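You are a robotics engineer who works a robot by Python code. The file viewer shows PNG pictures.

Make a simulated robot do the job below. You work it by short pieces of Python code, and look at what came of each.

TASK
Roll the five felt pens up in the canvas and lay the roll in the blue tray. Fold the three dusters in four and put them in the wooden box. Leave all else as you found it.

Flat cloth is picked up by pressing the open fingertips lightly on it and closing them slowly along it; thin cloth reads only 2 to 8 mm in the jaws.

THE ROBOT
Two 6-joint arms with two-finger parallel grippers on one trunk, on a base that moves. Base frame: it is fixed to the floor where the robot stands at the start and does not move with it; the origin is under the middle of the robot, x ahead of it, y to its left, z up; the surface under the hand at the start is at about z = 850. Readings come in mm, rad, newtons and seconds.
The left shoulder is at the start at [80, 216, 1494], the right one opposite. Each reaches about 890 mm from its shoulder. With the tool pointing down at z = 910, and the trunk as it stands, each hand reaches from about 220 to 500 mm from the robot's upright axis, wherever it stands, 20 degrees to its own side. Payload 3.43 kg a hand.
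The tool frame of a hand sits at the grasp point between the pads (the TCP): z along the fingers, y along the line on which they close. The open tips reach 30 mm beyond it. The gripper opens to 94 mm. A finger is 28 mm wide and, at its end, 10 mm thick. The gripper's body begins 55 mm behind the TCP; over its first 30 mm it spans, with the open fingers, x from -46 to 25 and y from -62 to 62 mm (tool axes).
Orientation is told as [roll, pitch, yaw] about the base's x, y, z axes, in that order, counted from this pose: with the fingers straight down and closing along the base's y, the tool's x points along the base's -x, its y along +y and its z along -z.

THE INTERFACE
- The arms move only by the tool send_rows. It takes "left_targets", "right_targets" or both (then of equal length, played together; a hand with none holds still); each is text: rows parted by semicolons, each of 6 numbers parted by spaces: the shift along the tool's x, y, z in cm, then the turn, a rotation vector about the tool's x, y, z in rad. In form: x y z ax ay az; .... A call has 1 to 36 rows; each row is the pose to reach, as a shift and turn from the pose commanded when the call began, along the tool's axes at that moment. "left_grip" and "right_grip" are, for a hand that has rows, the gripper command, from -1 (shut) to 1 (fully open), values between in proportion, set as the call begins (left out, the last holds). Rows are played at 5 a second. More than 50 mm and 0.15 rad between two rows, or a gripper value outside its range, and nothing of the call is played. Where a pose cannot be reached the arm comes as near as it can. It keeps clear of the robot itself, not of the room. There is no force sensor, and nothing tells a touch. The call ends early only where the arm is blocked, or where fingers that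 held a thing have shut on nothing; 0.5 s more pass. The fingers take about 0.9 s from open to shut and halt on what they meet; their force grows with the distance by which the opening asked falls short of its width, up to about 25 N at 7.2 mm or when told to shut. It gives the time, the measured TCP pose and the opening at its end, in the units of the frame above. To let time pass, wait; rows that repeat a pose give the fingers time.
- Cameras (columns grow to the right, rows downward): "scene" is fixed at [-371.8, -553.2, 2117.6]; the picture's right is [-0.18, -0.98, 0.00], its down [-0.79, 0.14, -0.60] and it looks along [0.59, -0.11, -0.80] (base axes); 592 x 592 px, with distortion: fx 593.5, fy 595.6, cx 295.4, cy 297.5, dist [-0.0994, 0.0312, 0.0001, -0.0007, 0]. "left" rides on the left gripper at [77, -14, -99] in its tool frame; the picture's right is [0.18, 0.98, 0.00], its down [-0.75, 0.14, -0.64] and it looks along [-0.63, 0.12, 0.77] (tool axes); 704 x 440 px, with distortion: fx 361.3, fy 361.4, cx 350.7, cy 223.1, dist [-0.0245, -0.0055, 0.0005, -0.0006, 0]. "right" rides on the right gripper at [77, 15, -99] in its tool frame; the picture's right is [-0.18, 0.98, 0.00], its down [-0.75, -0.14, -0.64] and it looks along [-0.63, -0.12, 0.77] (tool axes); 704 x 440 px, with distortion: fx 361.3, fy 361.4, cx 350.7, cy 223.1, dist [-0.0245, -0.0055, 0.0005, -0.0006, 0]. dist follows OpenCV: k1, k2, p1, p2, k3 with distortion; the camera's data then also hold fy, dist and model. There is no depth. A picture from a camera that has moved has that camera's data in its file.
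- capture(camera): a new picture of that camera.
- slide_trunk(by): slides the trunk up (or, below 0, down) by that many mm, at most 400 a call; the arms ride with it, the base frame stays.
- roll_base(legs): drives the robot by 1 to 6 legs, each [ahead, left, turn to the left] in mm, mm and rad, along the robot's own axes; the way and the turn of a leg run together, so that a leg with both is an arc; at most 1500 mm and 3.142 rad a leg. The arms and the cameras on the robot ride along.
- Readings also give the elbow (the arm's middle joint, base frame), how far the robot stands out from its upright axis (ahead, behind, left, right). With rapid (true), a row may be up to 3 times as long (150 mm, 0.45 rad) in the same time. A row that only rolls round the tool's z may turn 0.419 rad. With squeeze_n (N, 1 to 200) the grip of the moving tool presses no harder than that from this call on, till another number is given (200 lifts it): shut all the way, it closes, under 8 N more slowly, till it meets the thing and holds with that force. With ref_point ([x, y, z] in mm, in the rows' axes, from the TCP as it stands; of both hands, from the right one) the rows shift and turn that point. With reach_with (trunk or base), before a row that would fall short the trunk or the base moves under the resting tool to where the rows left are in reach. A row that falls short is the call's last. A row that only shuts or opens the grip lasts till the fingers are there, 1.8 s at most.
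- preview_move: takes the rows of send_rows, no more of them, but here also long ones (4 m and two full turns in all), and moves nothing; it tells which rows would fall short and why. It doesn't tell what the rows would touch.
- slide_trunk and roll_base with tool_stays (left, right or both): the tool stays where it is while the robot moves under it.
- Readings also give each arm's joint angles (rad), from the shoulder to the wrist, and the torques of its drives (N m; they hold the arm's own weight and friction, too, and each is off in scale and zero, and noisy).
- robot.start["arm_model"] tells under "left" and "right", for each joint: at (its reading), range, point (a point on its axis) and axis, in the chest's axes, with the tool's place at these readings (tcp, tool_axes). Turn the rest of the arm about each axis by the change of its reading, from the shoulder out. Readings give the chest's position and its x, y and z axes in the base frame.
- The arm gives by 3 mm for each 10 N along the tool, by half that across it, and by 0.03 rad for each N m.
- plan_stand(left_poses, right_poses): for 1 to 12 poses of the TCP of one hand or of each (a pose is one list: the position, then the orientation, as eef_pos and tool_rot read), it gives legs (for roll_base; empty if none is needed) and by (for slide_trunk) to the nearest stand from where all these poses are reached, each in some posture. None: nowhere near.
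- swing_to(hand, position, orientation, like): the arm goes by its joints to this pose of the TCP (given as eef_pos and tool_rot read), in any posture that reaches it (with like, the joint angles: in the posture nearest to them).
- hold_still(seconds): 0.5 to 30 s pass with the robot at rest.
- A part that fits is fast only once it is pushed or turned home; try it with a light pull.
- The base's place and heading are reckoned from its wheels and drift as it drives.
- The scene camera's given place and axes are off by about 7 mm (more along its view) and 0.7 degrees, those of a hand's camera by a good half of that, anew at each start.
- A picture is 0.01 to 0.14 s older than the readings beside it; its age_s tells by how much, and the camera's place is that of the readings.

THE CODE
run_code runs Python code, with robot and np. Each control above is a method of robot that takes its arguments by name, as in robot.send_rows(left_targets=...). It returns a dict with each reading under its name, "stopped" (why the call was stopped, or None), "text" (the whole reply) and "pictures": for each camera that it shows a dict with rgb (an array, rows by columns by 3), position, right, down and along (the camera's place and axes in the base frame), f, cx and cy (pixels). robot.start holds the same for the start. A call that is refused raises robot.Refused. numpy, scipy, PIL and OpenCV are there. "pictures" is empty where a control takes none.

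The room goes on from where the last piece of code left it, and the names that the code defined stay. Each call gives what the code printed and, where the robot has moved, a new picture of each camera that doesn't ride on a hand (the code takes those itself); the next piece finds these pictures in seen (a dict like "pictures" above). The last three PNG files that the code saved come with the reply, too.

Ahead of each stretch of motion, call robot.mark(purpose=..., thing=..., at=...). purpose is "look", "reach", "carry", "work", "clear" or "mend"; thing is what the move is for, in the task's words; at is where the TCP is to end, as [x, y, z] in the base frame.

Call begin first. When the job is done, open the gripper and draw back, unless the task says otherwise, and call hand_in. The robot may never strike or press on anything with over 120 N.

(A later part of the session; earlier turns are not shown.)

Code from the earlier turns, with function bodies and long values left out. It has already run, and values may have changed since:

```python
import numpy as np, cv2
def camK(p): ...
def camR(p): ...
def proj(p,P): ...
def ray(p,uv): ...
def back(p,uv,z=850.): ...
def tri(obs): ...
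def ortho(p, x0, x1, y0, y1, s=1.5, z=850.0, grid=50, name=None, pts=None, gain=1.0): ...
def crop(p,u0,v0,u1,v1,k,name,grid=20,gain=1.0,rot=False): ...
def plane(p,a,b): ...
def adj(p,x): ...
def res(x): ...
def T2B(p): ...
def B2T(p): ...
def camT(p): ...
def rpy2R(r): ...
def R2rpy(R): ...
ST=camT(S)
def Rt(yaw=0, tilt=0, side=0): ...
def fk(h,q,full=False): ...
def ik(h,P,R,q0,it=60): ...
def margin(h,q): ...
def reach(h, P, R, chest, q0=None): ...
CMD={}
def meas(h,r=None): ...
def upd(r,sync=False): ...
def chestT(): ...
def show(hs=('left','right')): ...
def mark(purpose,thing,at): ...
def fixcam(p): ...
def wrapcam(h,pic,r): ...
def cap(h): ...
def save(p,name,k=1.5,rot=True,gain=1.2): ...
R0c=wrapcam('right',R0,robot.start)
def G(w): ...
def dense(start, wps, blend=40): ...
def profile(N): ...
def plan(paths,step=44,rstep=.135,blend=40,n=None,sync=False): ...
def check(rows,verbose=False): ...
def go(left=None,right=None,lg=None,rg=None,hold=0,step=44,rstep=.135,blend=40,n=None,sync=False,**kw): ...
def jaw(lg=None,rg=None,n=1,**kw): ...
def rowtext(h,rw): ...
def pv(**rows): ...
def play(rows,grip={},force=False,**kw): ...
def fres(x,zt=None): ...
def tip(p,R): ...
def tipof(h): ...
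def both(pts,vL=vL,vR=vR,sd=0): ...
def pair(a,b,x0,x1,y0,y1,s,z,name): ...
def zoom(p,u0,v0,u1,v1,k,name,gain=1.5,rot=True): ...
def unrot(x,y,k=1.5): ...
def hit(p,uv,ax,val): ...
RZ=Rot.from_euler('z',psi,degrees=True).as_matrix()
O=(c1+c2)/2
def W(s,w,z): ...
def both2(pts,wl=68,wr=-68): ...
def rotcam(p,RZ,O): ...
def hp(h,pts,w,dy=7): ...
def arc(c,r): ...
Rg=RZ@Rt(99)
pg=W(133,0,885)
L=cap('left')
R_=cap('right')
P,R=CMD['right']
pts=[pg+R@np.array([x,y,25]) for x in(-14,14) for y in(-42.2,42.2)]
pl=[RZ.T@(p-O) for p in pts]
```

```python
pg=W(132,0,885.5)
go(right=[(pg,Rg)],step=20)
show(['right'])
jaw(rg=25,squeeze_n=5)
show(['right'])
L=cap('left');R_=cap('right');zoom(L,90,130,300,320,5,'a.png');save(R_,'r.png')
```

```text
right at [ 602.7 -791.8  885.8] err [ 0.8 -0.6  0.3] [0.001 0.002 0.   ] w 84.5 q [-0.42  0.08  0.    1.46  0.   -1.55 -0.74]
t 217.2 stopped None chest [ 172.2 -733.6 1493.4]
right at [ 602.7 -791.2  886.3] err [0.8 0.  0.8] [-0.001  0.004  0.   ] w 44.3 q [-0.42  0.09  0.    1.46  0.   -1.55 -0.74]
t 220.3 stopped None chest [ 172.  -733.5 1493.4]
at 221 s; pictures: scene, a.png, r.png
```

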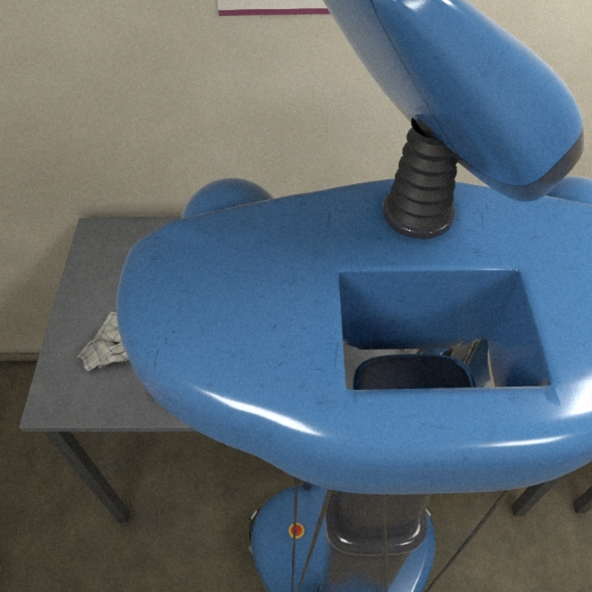

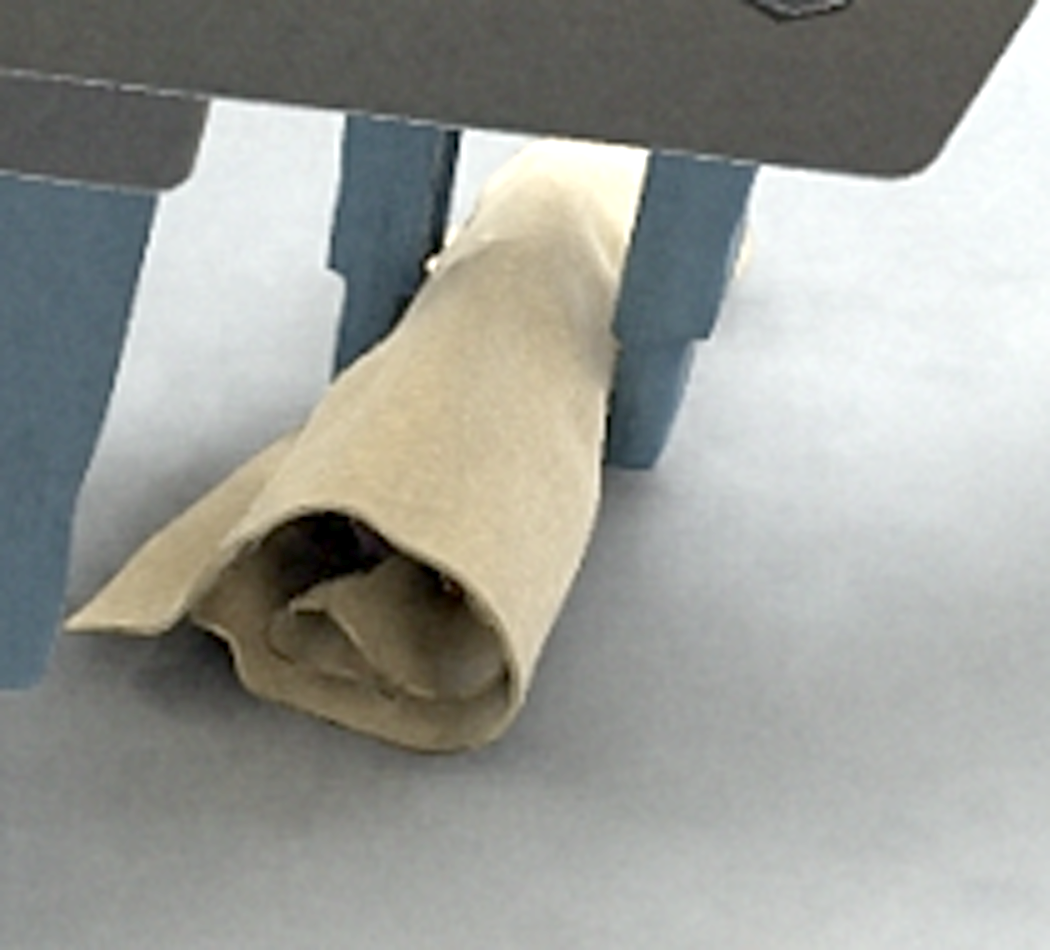

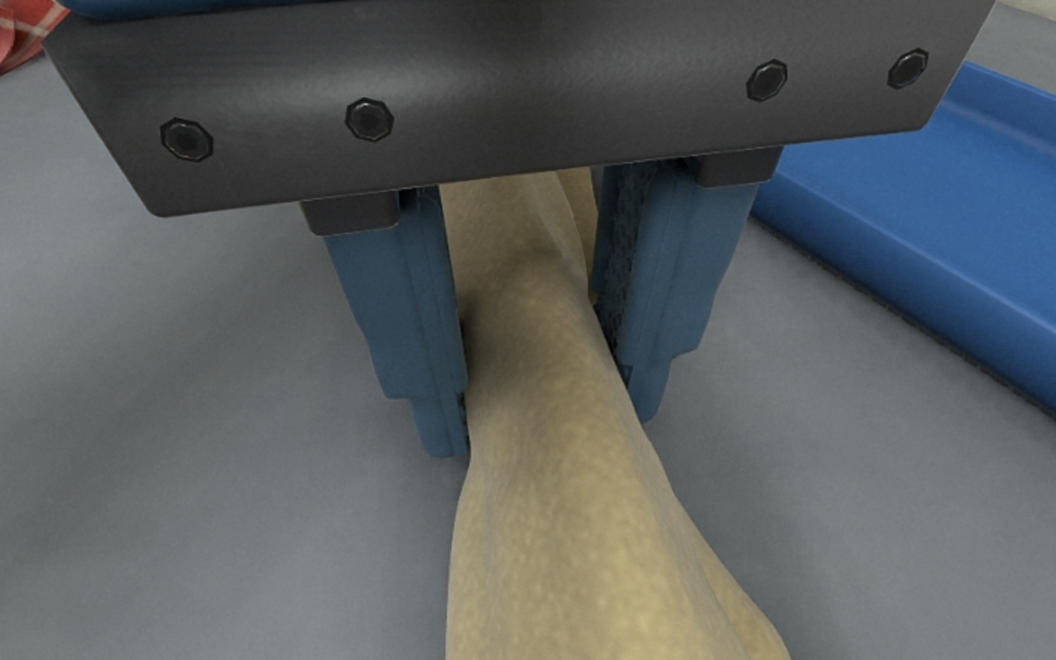

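```python
Rtr=Rt(91.4,7)
ptr,_=tip((778,-768,895),Rtr)
print(reach('right',tip((790,-768,860),Rtr)[0],Rtr,chestT()[0]))
mark('carry','canvas roll',tip((786,-768,860),Rtr)[0])
go(right=[(pg+[0,0,42],Rg)],step=14)
show(['right'])
L=cap('left');R_=cap('right');zoom(L,90,130,300,320,5,'a.png');save(R_,'r.png')
```

```text
(array([-0.34,  0.66,  0.  ,  0.58, -0.04, -1.13, -1.24]), 0.0, 0.54, array([ 489., -865., 1231.]))
NOTE ['stopped in row 5 (right hand): the held thing left the tool; the commanded pose is now the measured one']
Traceback (most recent call last):
  File "code81", line 5, in <module>
    go(right=[(pg+[0,0,42],Rg)],step=14)
    ~~^^^^^^^^^^^^^^^^^^^^^^^^^^^^^^^^^^
RuntimeError: ended early: stopped in row 5 (right hand): the held thing left the tool; the commanded pose is now the measured one
at 223 s; pictures: scene
```

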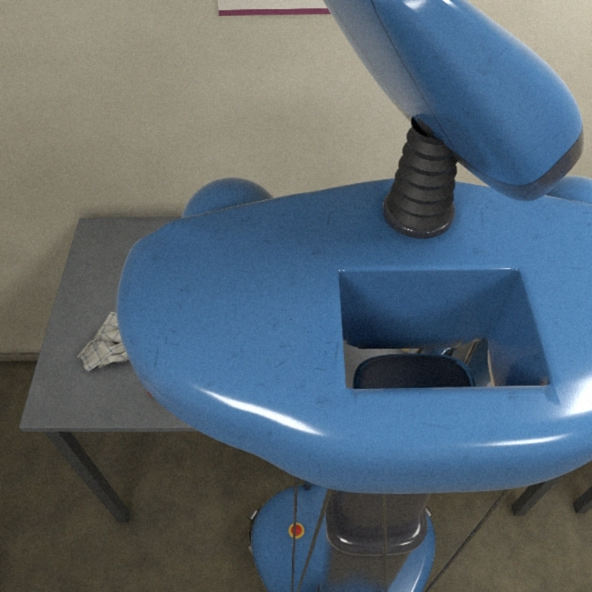

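```python
show(['right'])
L=cap('left');R_=cap('right');zoom(L,90,130,300,320,5,'a.png');save(R_,'r.png')
```

```text
right at [ 602.9 -791.8  928. ] err [0. 0. 0.] [0. 0. 0.] w 24.9 q [-0.42  0.07  0.    1.61  0.   -1.68 -0.74]
t 222.6 stopped stopped in row 5 (right hand): the held thing left the tool; the commanded pose is now the measured one chest [ 172.2 -733.6 1493.4]
at 223 s; pictures: a.png, r.png
```

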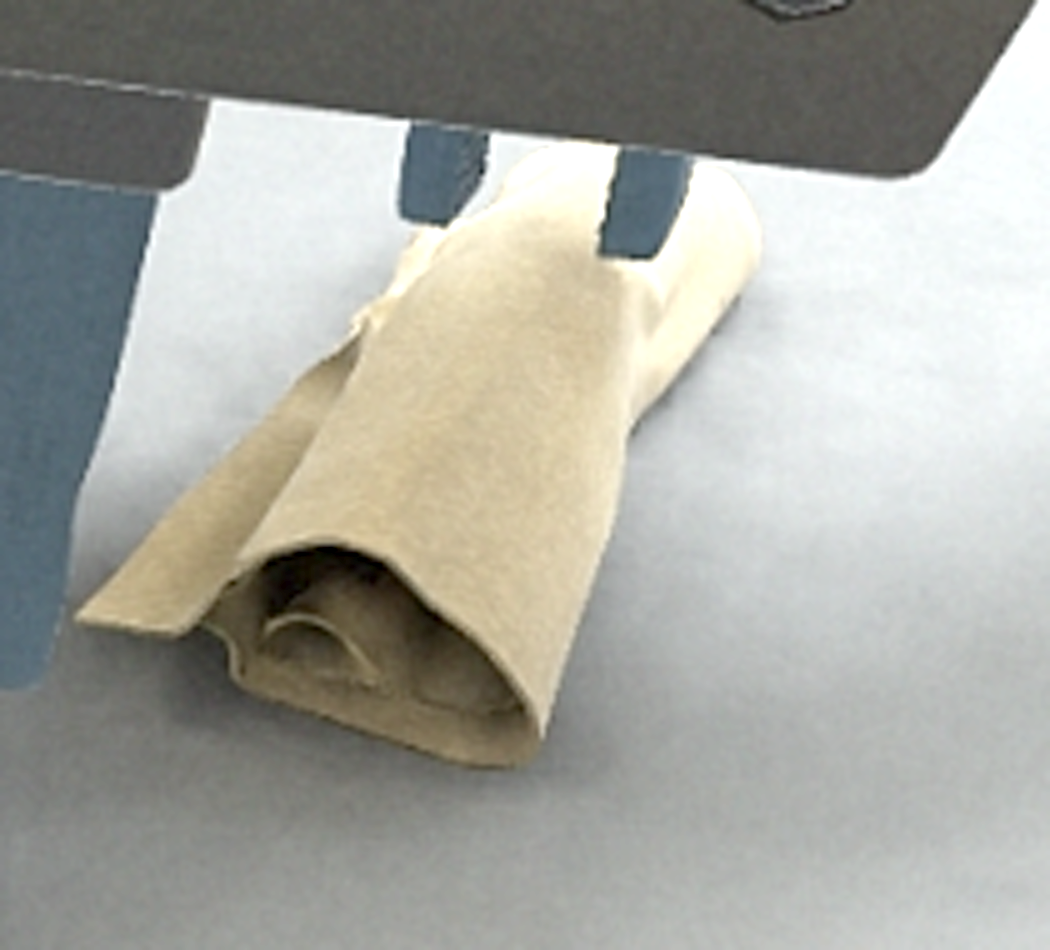

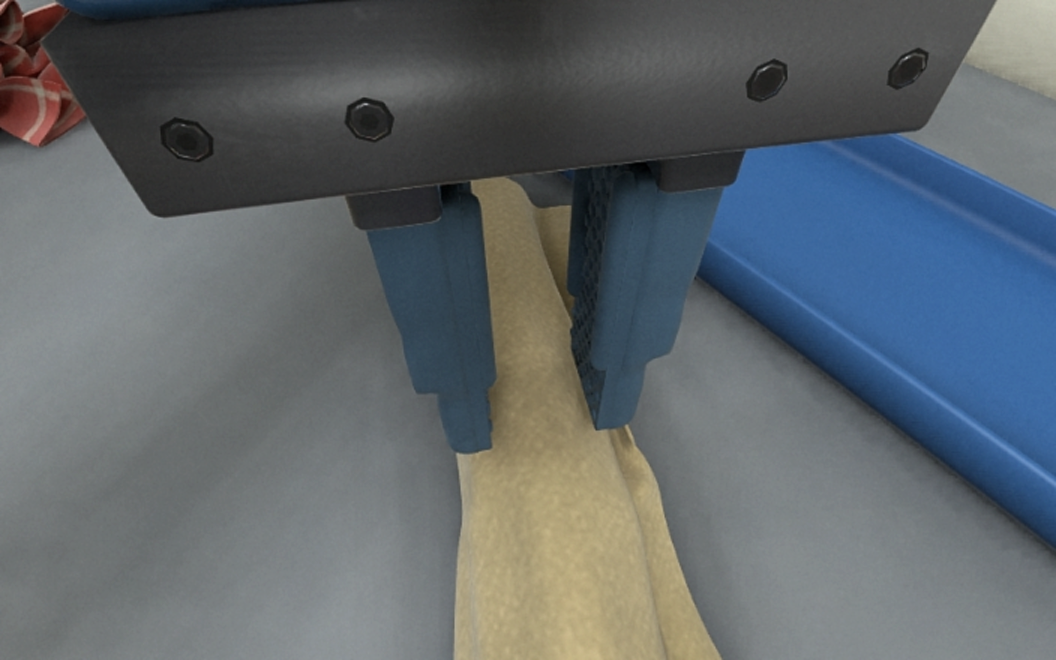

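```python
pts=[pg+Rg@np.array([x,y,25]) for x in(-14,14) for y in(-38,38)]
pl=[RZ.T@(p-O) for p in pts]
ortho(rotcam(R_,RZ,O),50,220,-100,140,s=3.5,z=860,grid=20,name='b.png',gain=1.2,pts=pl)
ortho(rotcam(L,RZ,O),50,220,-140,140,s=3.5,z=860,grid=20,name='a.png',gain=0.9,pts=pl)
```

```text
at 223 s; pictures: b.png, a.png
```

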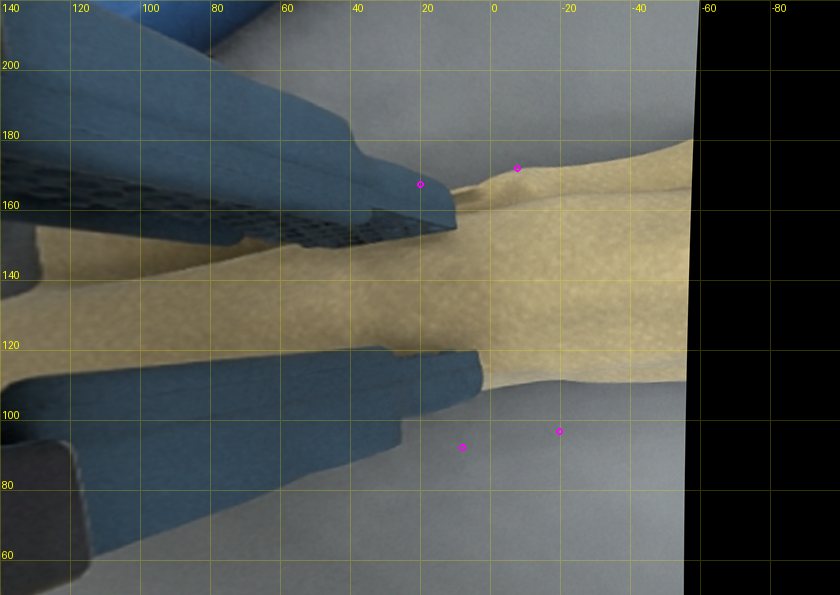

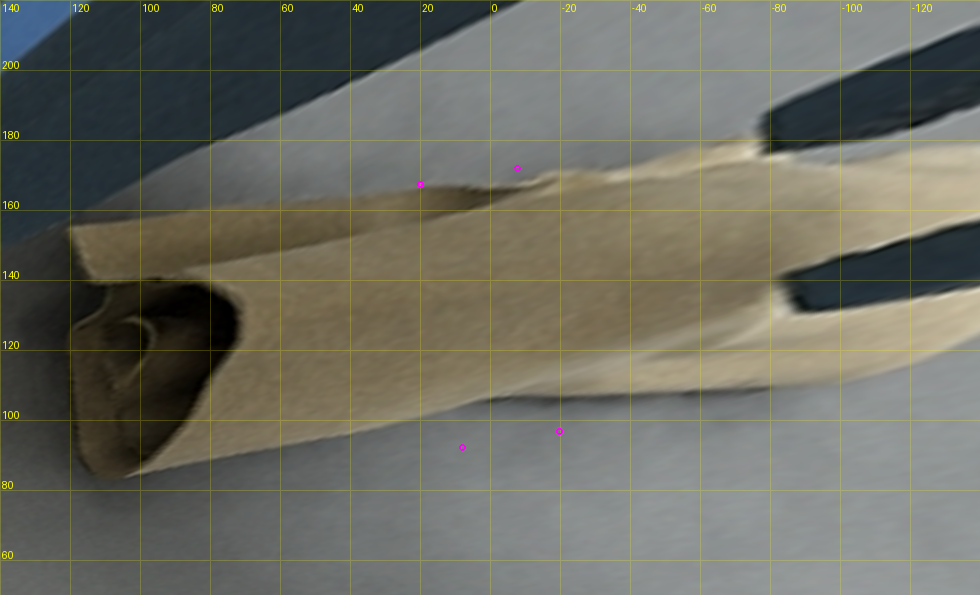

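```python
pg=W(135,0,882.0)
mark('mend','canvas roll',pg)
go(right=[(pg+[0,0,43],Rg)],rg=78,n=4,squeeze_n=20)
go(right=[(pg,Rg)],step=22)
show(['right'])
jaw(rg=13,squeeze_n=8)
show(['right'])
L=cap('left');R_=cap('right');zoom(L,90,130,300,320,5,'a.png');save(R_,'r.png')
```

```text
right at [ 604.7 -792.6  881.9] err [ 0.3  0.3 -0.1] [ 0.002 -0.001  0.   ] w 78.1 q [-0.41  0.09  0.    1.44  0.   -1.53 -0.74]
t 225.5 stopped None chest [ 172.1 -733.6 1493.4]
right at [ 604.5 -792.5  882.9] err [0.1 0.3 0.9] [-0.001 -0.002  0.   ] w 34.6 q [-0.42  0.09  0.    1.45 -0.   -1.54 -0.74]
t 229.2 stopped None chest [ 171.9 -733.7 1493.4]
at 229 s; pictures: scene, a.png, r.png
```

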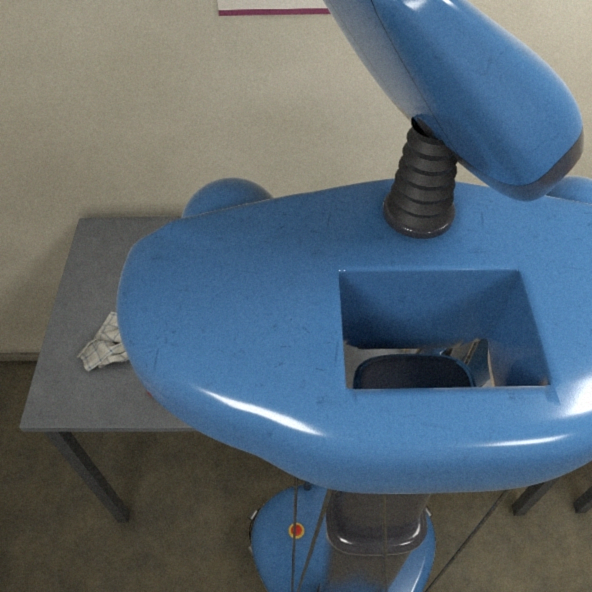

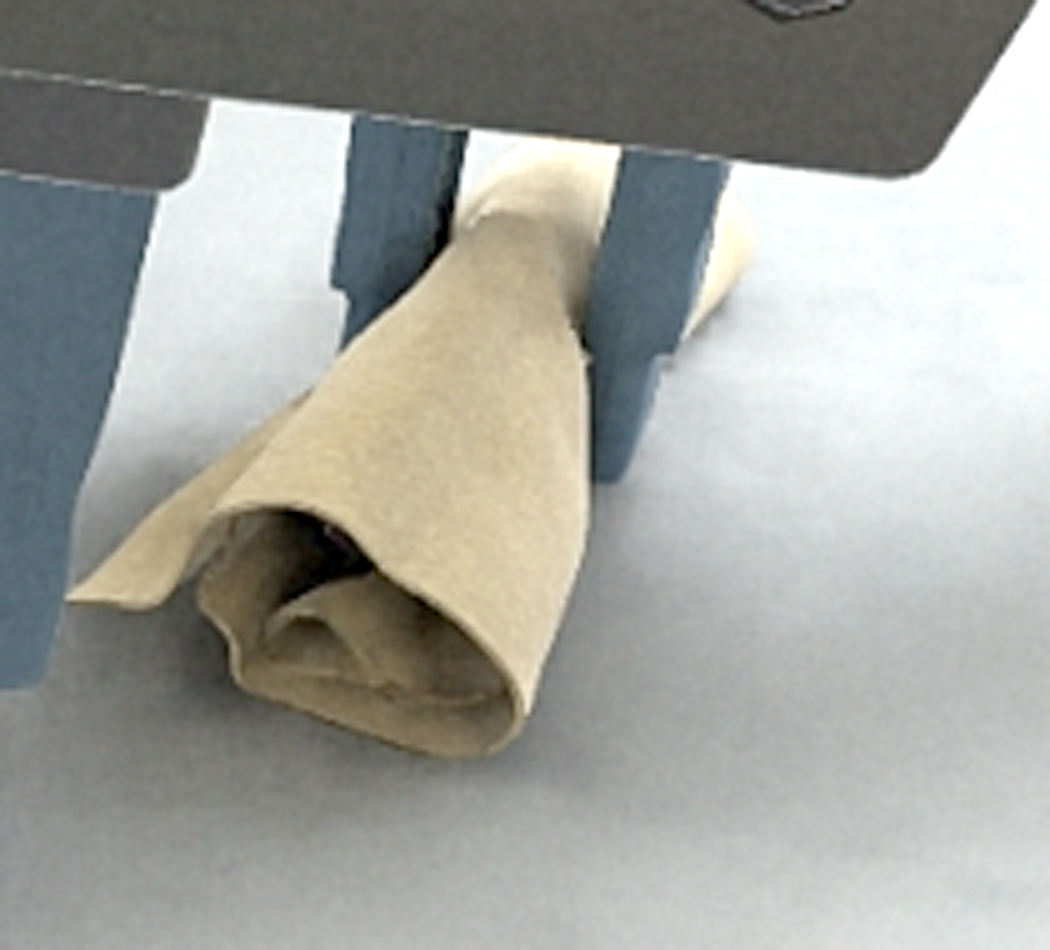

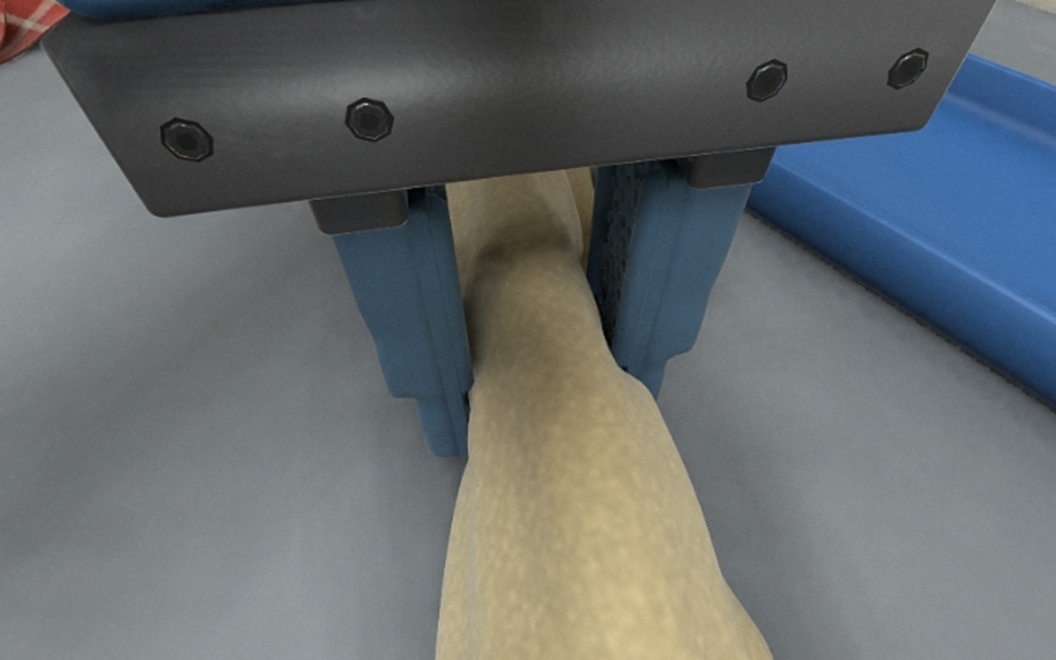

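```python
mark('carry','canvas roll',tip((786,-768,860),Rtr)[0])
try:
    go(right=[(pg+[0,0,45],Rg)],step=10)
except RuntimeError as e: print(e)
show(['right'])
L=cap('left');R_=cap('right');zoom(L,90,130,300,320,5,'a.png');save(R_,'r.png')
```

```text
right at [ 604.7 -793.2  926.8] err [ 0.3 -0.3 -0.2] [ 0.001 -0.003  0.   ] w 28.1 q [-0.41  0.08  0.    1.6   0.   -1.68 -0.74]
t 230.8 stopped None chest [ 172.2 -733.6 1493.4]
at 232 s; pictures: scene, a.png, r.png
```

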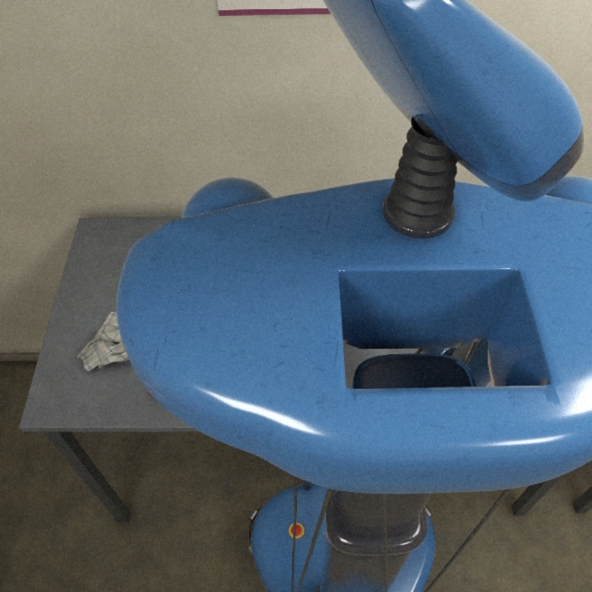

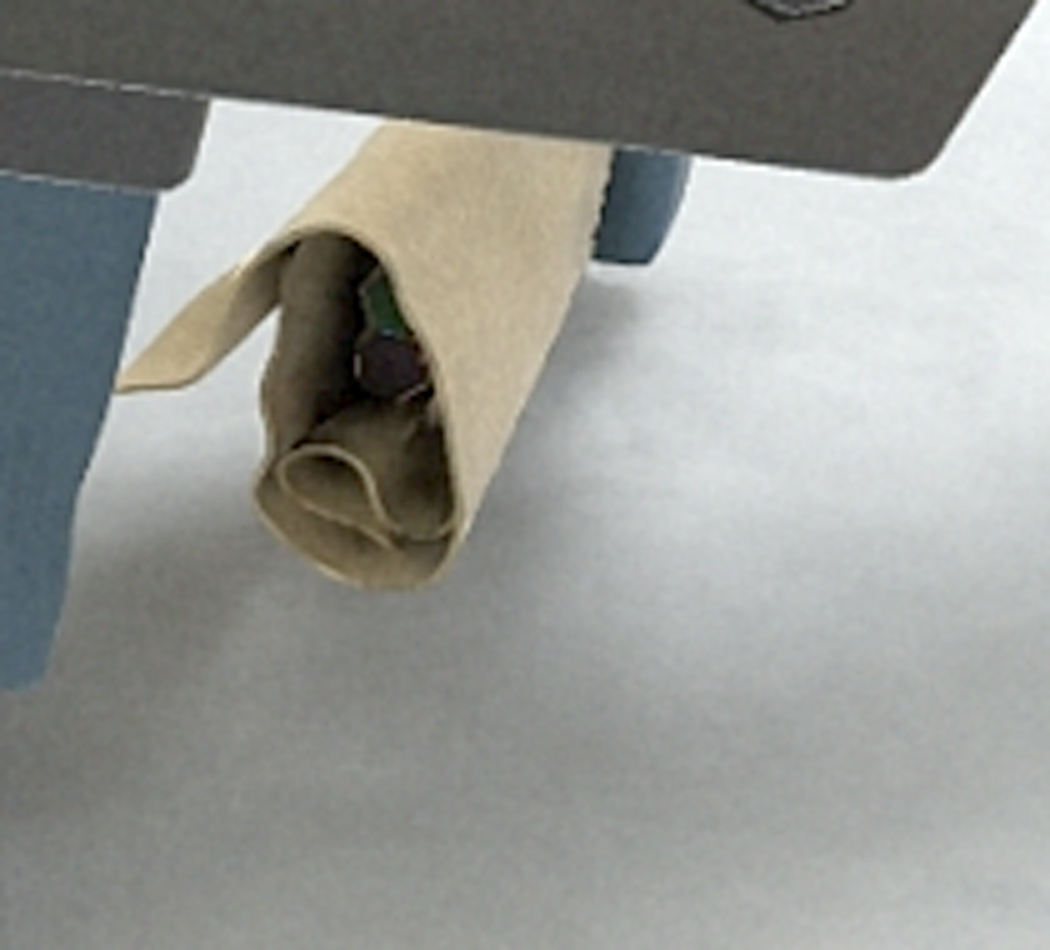

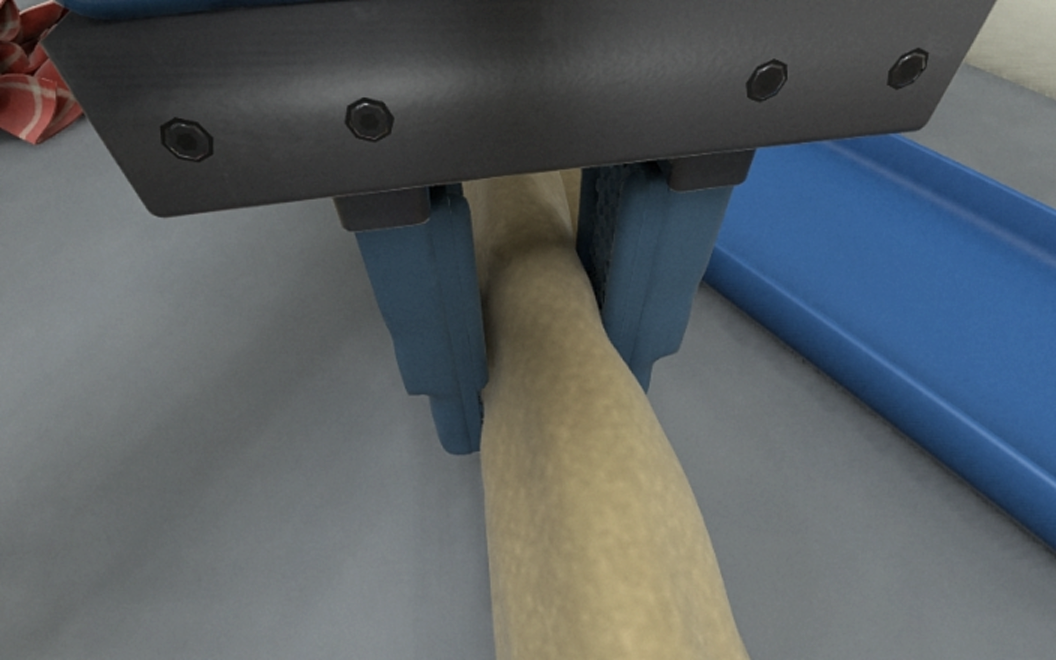

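```python
def zz(x,y,u0=90,v0=130,u1=300,v1=320,k=5): return (u1-(x+.5)/k-.5+0, v1-(y+.5)/k-.5)
import inspect
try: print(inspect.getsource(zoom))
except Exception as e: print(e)
Ll=rotcam(L,RZ,O)
curve=[(115,388),(185,385),(290,245),(330,225),(385,265),(440,380),(465,520),(440,580),(380,588),(290,550),(255,500),(275,460),(265,400),(285,270),(320,235)]
C=np.array([hit(Ll,zz(*c),1,116) for c in curve]);print(C.round(0));print(np.cumsum(np.linalg.norm(np.diff(C,axis=0),axis=1)).round())
save(L,'l.png',gain=1.0)
print(robot.capture(camera='right')['right_grip_width'])
```

```text
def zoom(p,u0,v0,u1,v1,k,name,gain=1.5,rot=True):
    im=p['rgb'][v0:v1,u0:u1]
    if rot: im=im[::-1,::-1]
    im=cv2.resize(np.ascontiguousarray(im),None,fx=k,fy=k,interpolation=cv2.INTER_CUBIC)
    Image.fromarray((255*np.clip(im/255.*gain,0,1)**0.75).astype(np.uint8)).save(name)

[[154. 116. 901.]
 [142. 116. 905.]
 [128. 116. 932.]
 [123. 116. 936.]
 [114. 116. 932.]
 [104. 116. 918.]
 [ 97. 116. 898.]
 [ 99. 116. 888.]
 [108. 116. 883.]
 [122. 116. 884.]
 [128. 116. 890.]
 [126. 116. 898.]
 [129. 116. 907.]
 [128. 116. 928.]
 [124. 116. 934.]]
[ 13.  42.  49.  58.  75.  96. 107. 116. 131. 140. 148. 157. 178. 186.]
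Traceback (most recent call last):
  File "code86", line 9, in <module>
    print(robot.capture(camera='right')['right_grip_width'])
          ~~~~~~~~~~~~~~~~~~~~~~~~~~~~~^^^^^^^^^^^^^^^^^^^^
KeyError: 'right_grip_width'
at 232 s; pictures: l.png
```

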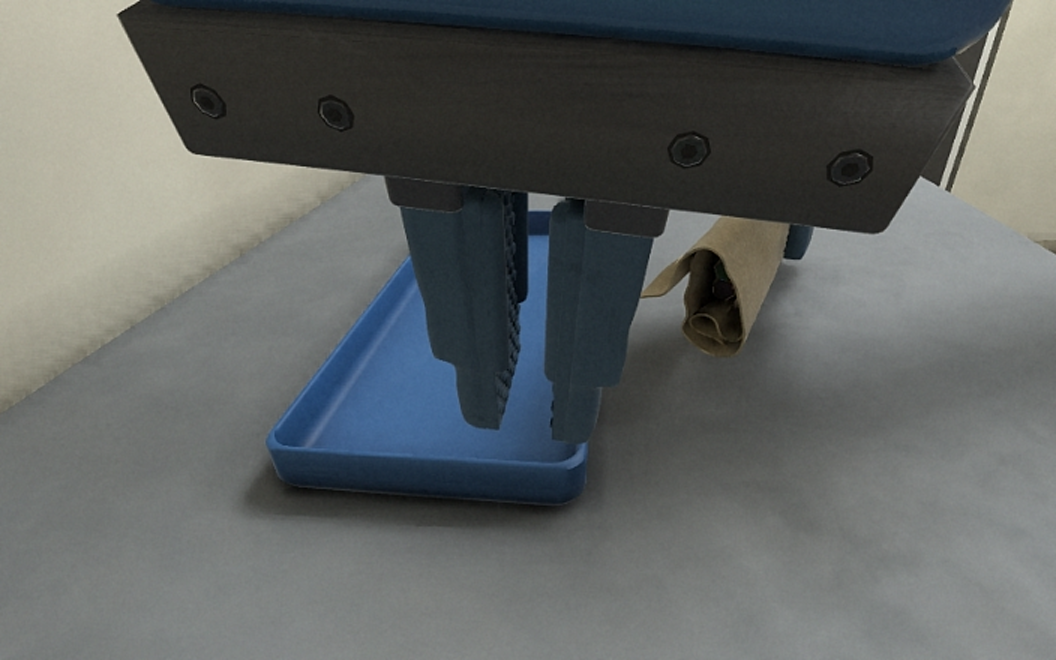

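```python
Rtr=Rt(91.4,1)
for u in (757,772,782): print(reach('right',tip((u,-768,863),Rtr)[0],Rtr,chestT()[0]))
try:
    go(right=[(pg+[15,3,55],None),tip((745,-768,908),Rtr),tip((757,-768,876),Rtr)],step=24,rstep=.07,blend=25)
except RuntimeError as e: print(e)
show(['right'])
L=cap('left');R_=cap('right');save(L,'l.png',gain=1.0);save(R_,'r.png')
```

```text
(array([-0.35,  0.6 ,  0.  ,  0.71, -0.01, -1.29, -1.25]), 0.0, 0.67, array([ 473., -869., 1216.]))
(array([-0.34,  0.69,  0.  ,  0.54, -0.01, -1.22, -1.26]), 0.0, 0.51, array([ 497., -863., 1238.]))
(array([-0.33,  0.79,  0.  ,  0.35, -0.01, -1.12, -1.26]), 0.0, 0.31, array([ 520., -857., 1265.]))
right at [ 756.2 -768.3  906.5] err [-0.3 -0.3  0.5] [ 0.002 -0.001 -0.   ] w 27.9 q [-0.34  0.56  0.    0.82 -0.   -1.36 -1.25]
t 234.2 stopped None chest [ 172.4 -733.6 1493.4]
at 235 s; pictures: scene, l.png, r.png
```

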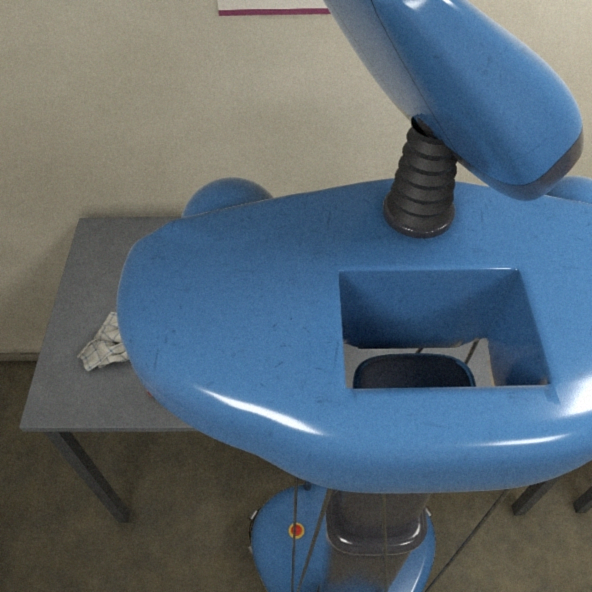

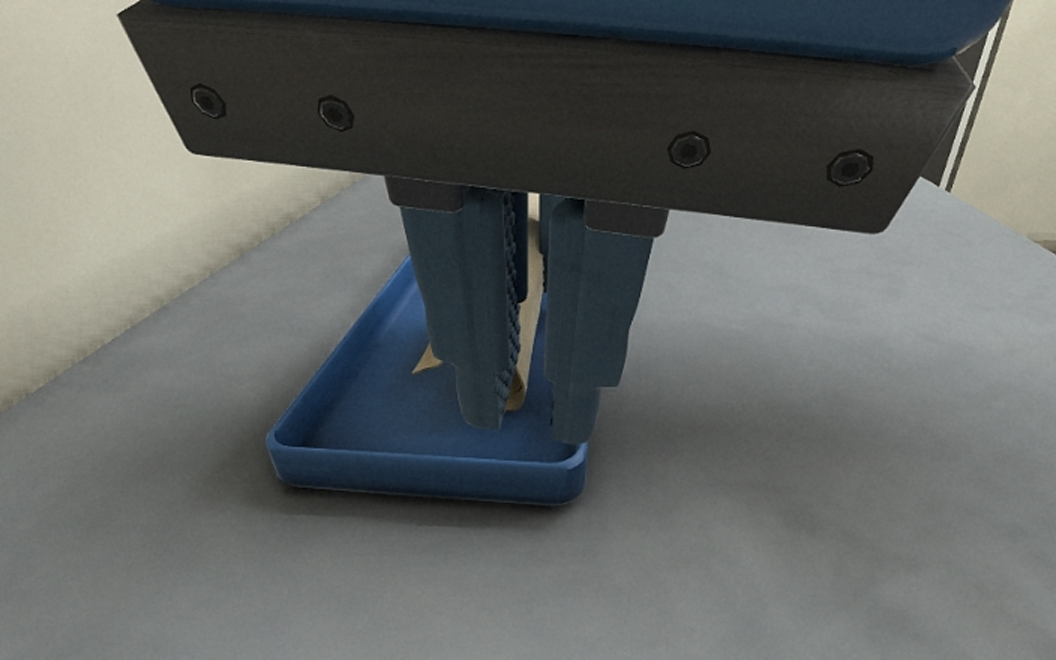

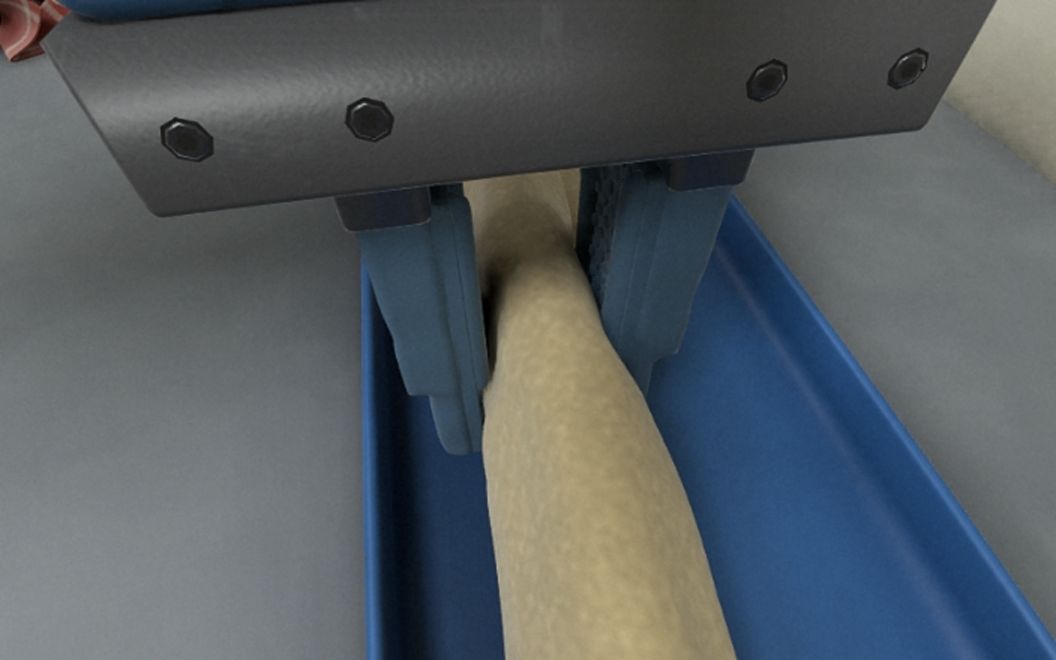

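```python
try:
    go(right=[tip((760,-768,868),Rtr),tip((775,-768,864),Rtr)],step=8,blend=6)
except RuntimeError as e: print(e)
show(['right'])
L=cap('left');R_=cap('right');zoom(L,300,120,480,300,5,'a.png');save(R_,'r.png')
```

```text
right at [ 774.5 -767.5  897.1] err [0.1 0.5 3.1] [ 0.003 -0.003  0.002] w 29.1 q [-0.33  0.69  0.    0.56 -0.   -1.23 -1.26]
t 236.1 stopped None chest [ 171.4 -733.3 1493.4]
at 236 s; pictures: scene, a.png, r.png
```

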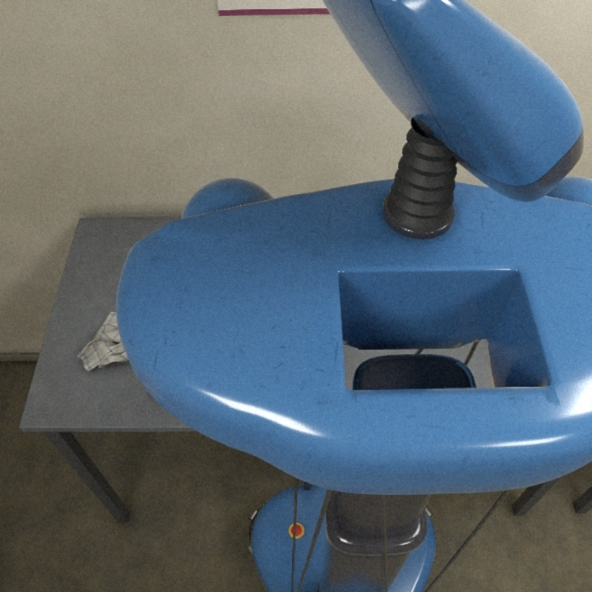

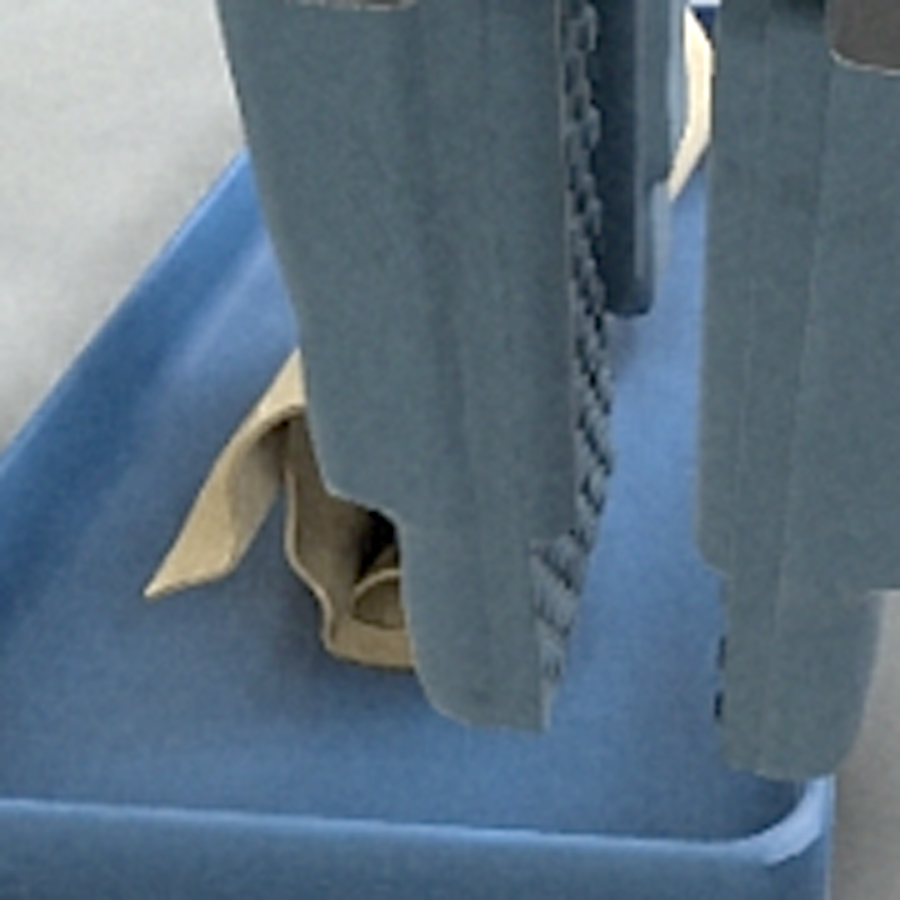

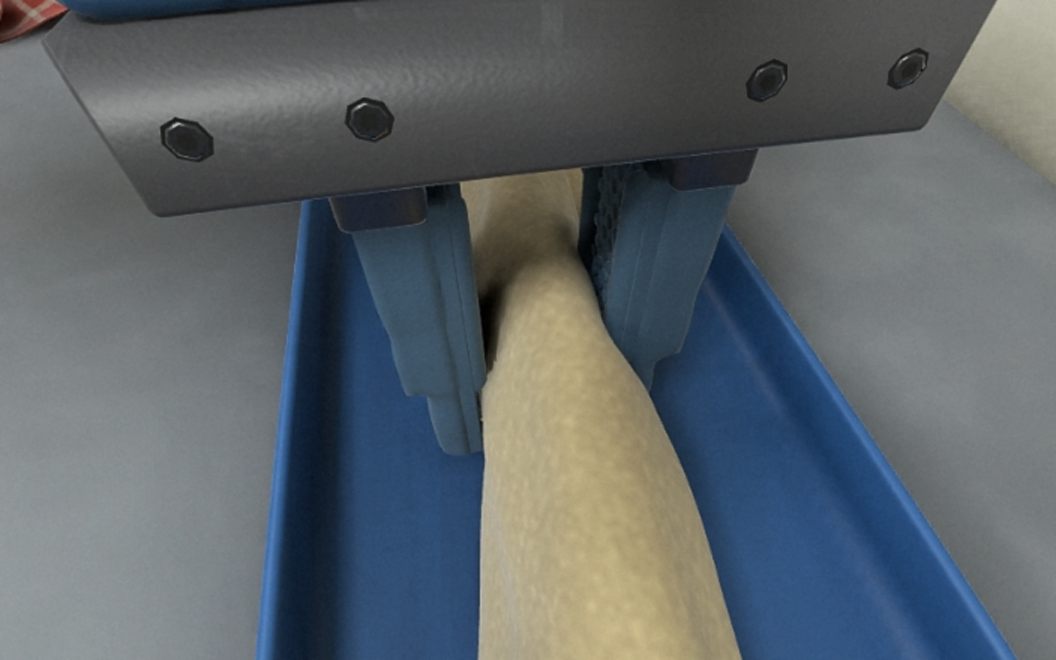

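```python
R2=Rt(91.4,4)
mark('clear','canvas roll',tip((785,-768,930),Rt(91.4,8))[0])
try:
    go(right=[tip((788,-768,867),R2)],rg=64,n=5,squeeze_n=20)
except RuntimeError as e: print(e)
show(['right'])
R_=cap('right');save(R_,'r.png');L=cap('left');zoom(L,300,120,480,300,5,'a.png')
```

```text
right at [ 785.6 -767.6  896.7] err [-0.3  0.4 -0.2] [0.004 0.004 0.002] w 64.0 q [-0.33  0.7   0.    0.55 -0.02 -1.18 -1.26]
t 237.5 stopped None chest [ 172.5 -733.4 1493.4]
at 238 s; pictures: scene, r.png, a.png
```

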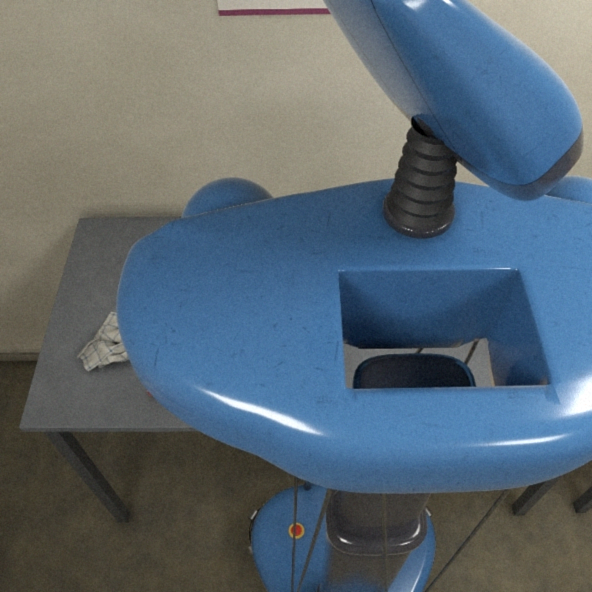

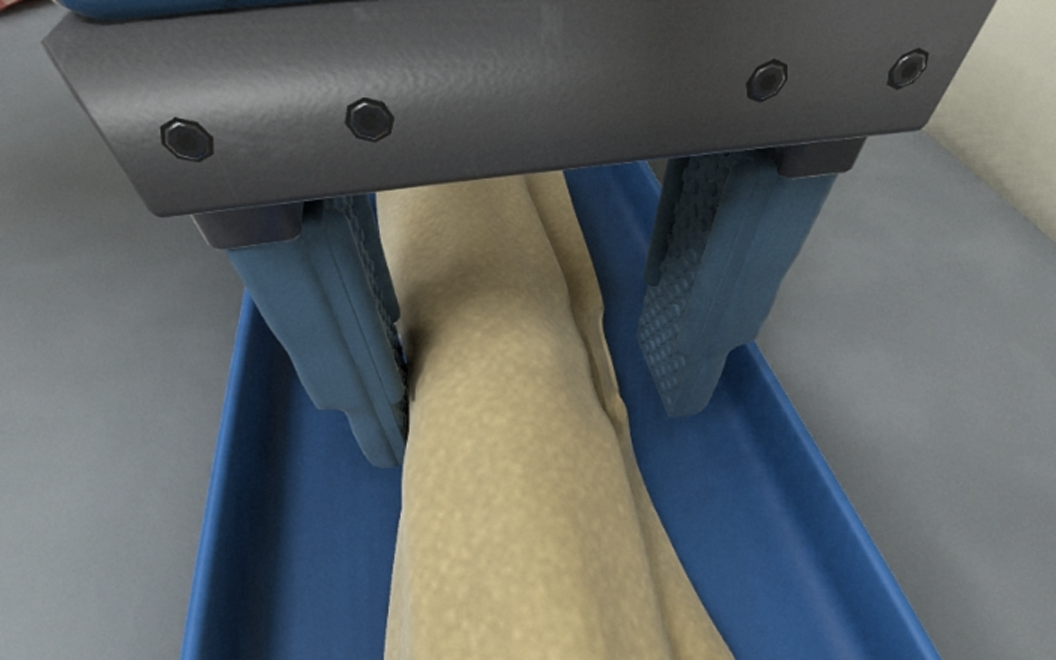

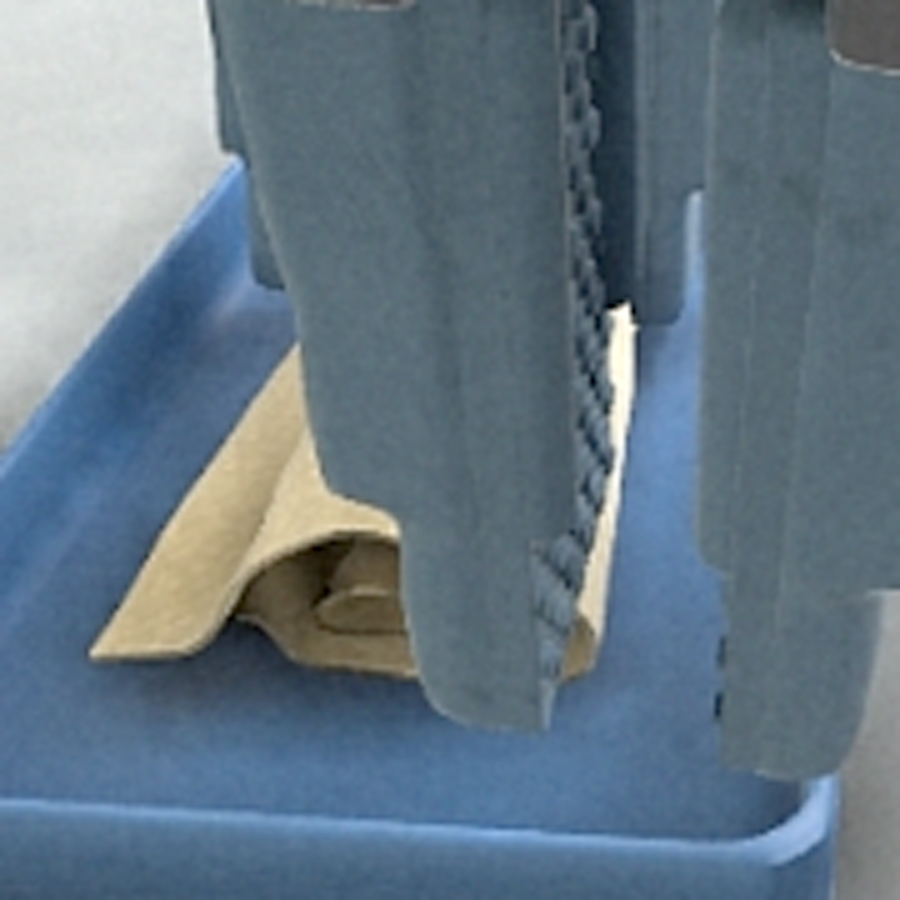

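```python
go(right=[tip((786,-768,905),Rt(91.4,6)),tip((770,-800,945),Rt(91.4,8))],
   left=[((730,-545,970),Rt(-90,5,-22))],lg=70,step=30,blend=20)
show()
L=cap('left');R_=cap('right');zoom(L,240,120,460,300,5,'a.png',gain=1.2);save(R_,'r.png')
```

```text
left at [ 729.5 -545.3  970.4] err [-0.5 -0.3  0.4] [ 0.003 -0.002 -0.003] w 69.5 q [ 0.1   0.3   0.    1.39  0.39 -1.64 -1.64]
right at [ 765.5 -799.1  974.8] err [-0.3  0.9  0.1] [-0.004  0.003  0.004] w 64.0 q [-0.3   0.44  0.    1.24 -0.04 -1.55 -1.3 ]
t 239.5 stopped None chest [ 172.1 -733.4 1493.4]
at 240 s; pictures: scene, a.png, r.png
```

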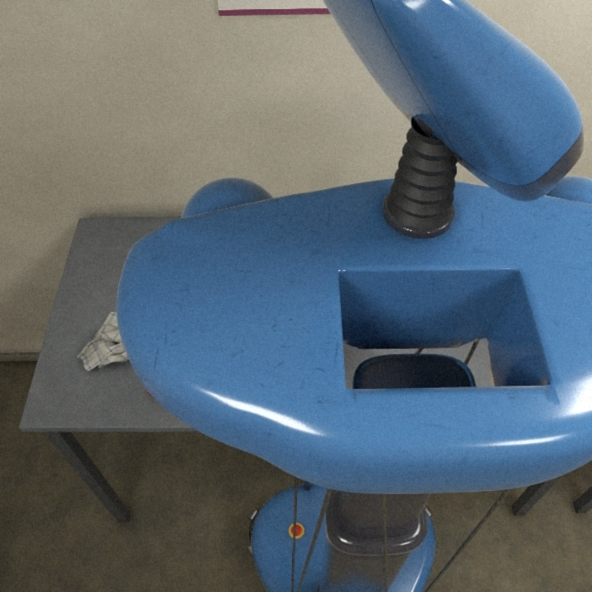

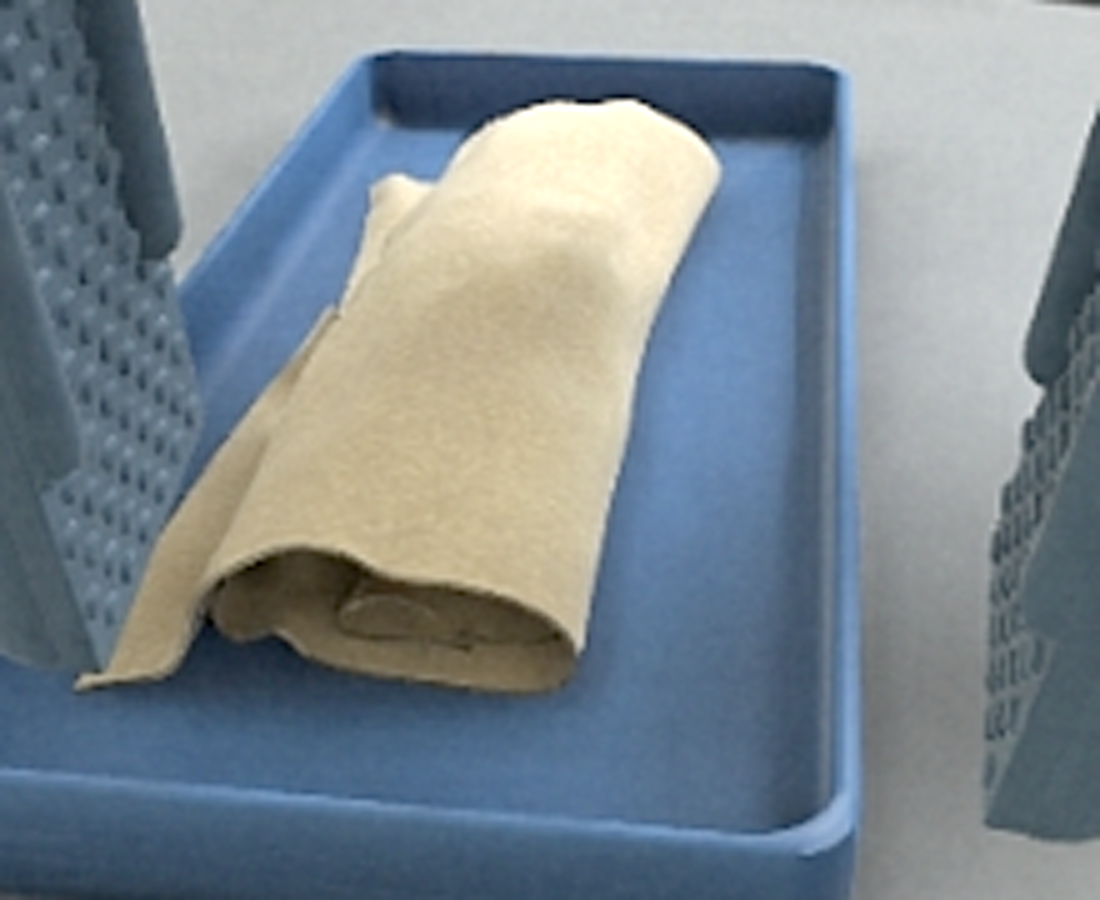

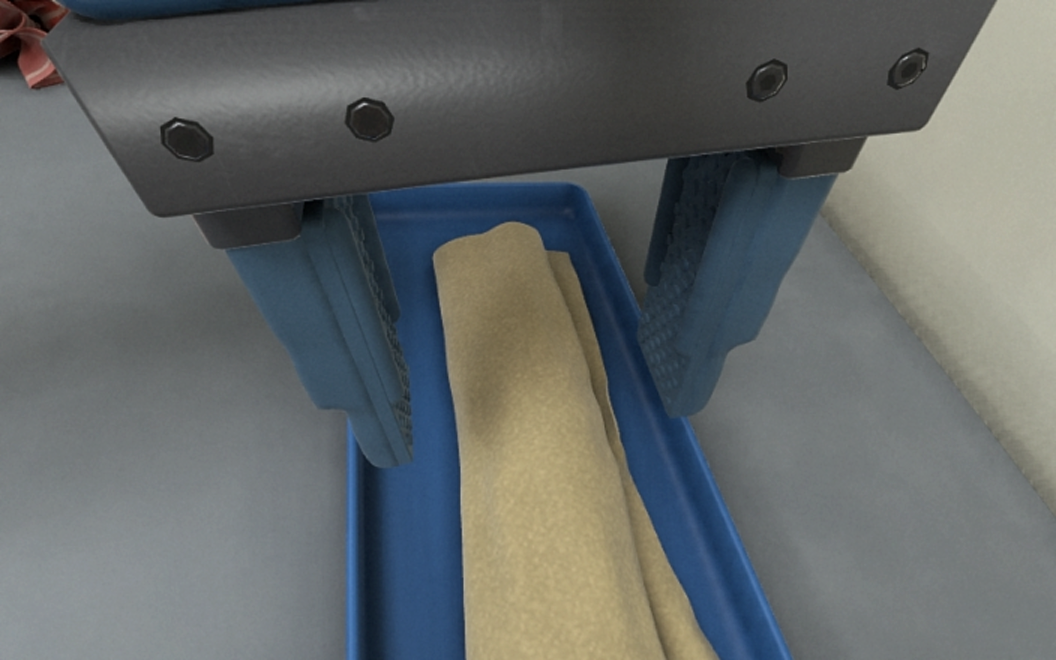

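```python
print([ (k,type(globals()[k])) for k in ('S0','ST','R0c','L0T')])
save(R0c,'a.png',k=1.8,gain=1.1)
ortho(ST,330,1040,-1000,60,s=1.1,z=860,name='b.png',gain=1.2)
ortho(R0c,380,900,-520,20,s=2,z=865,name='c.png',gain=1.2)
```

```text
[('S0', <class 'dict'>), ('ST', <class 'dict'>), ('R0c', <class 'dict'>), ('L0T', <class 'dict'>)]
at 240 s; pictures: a.png, b.png, c.png
```

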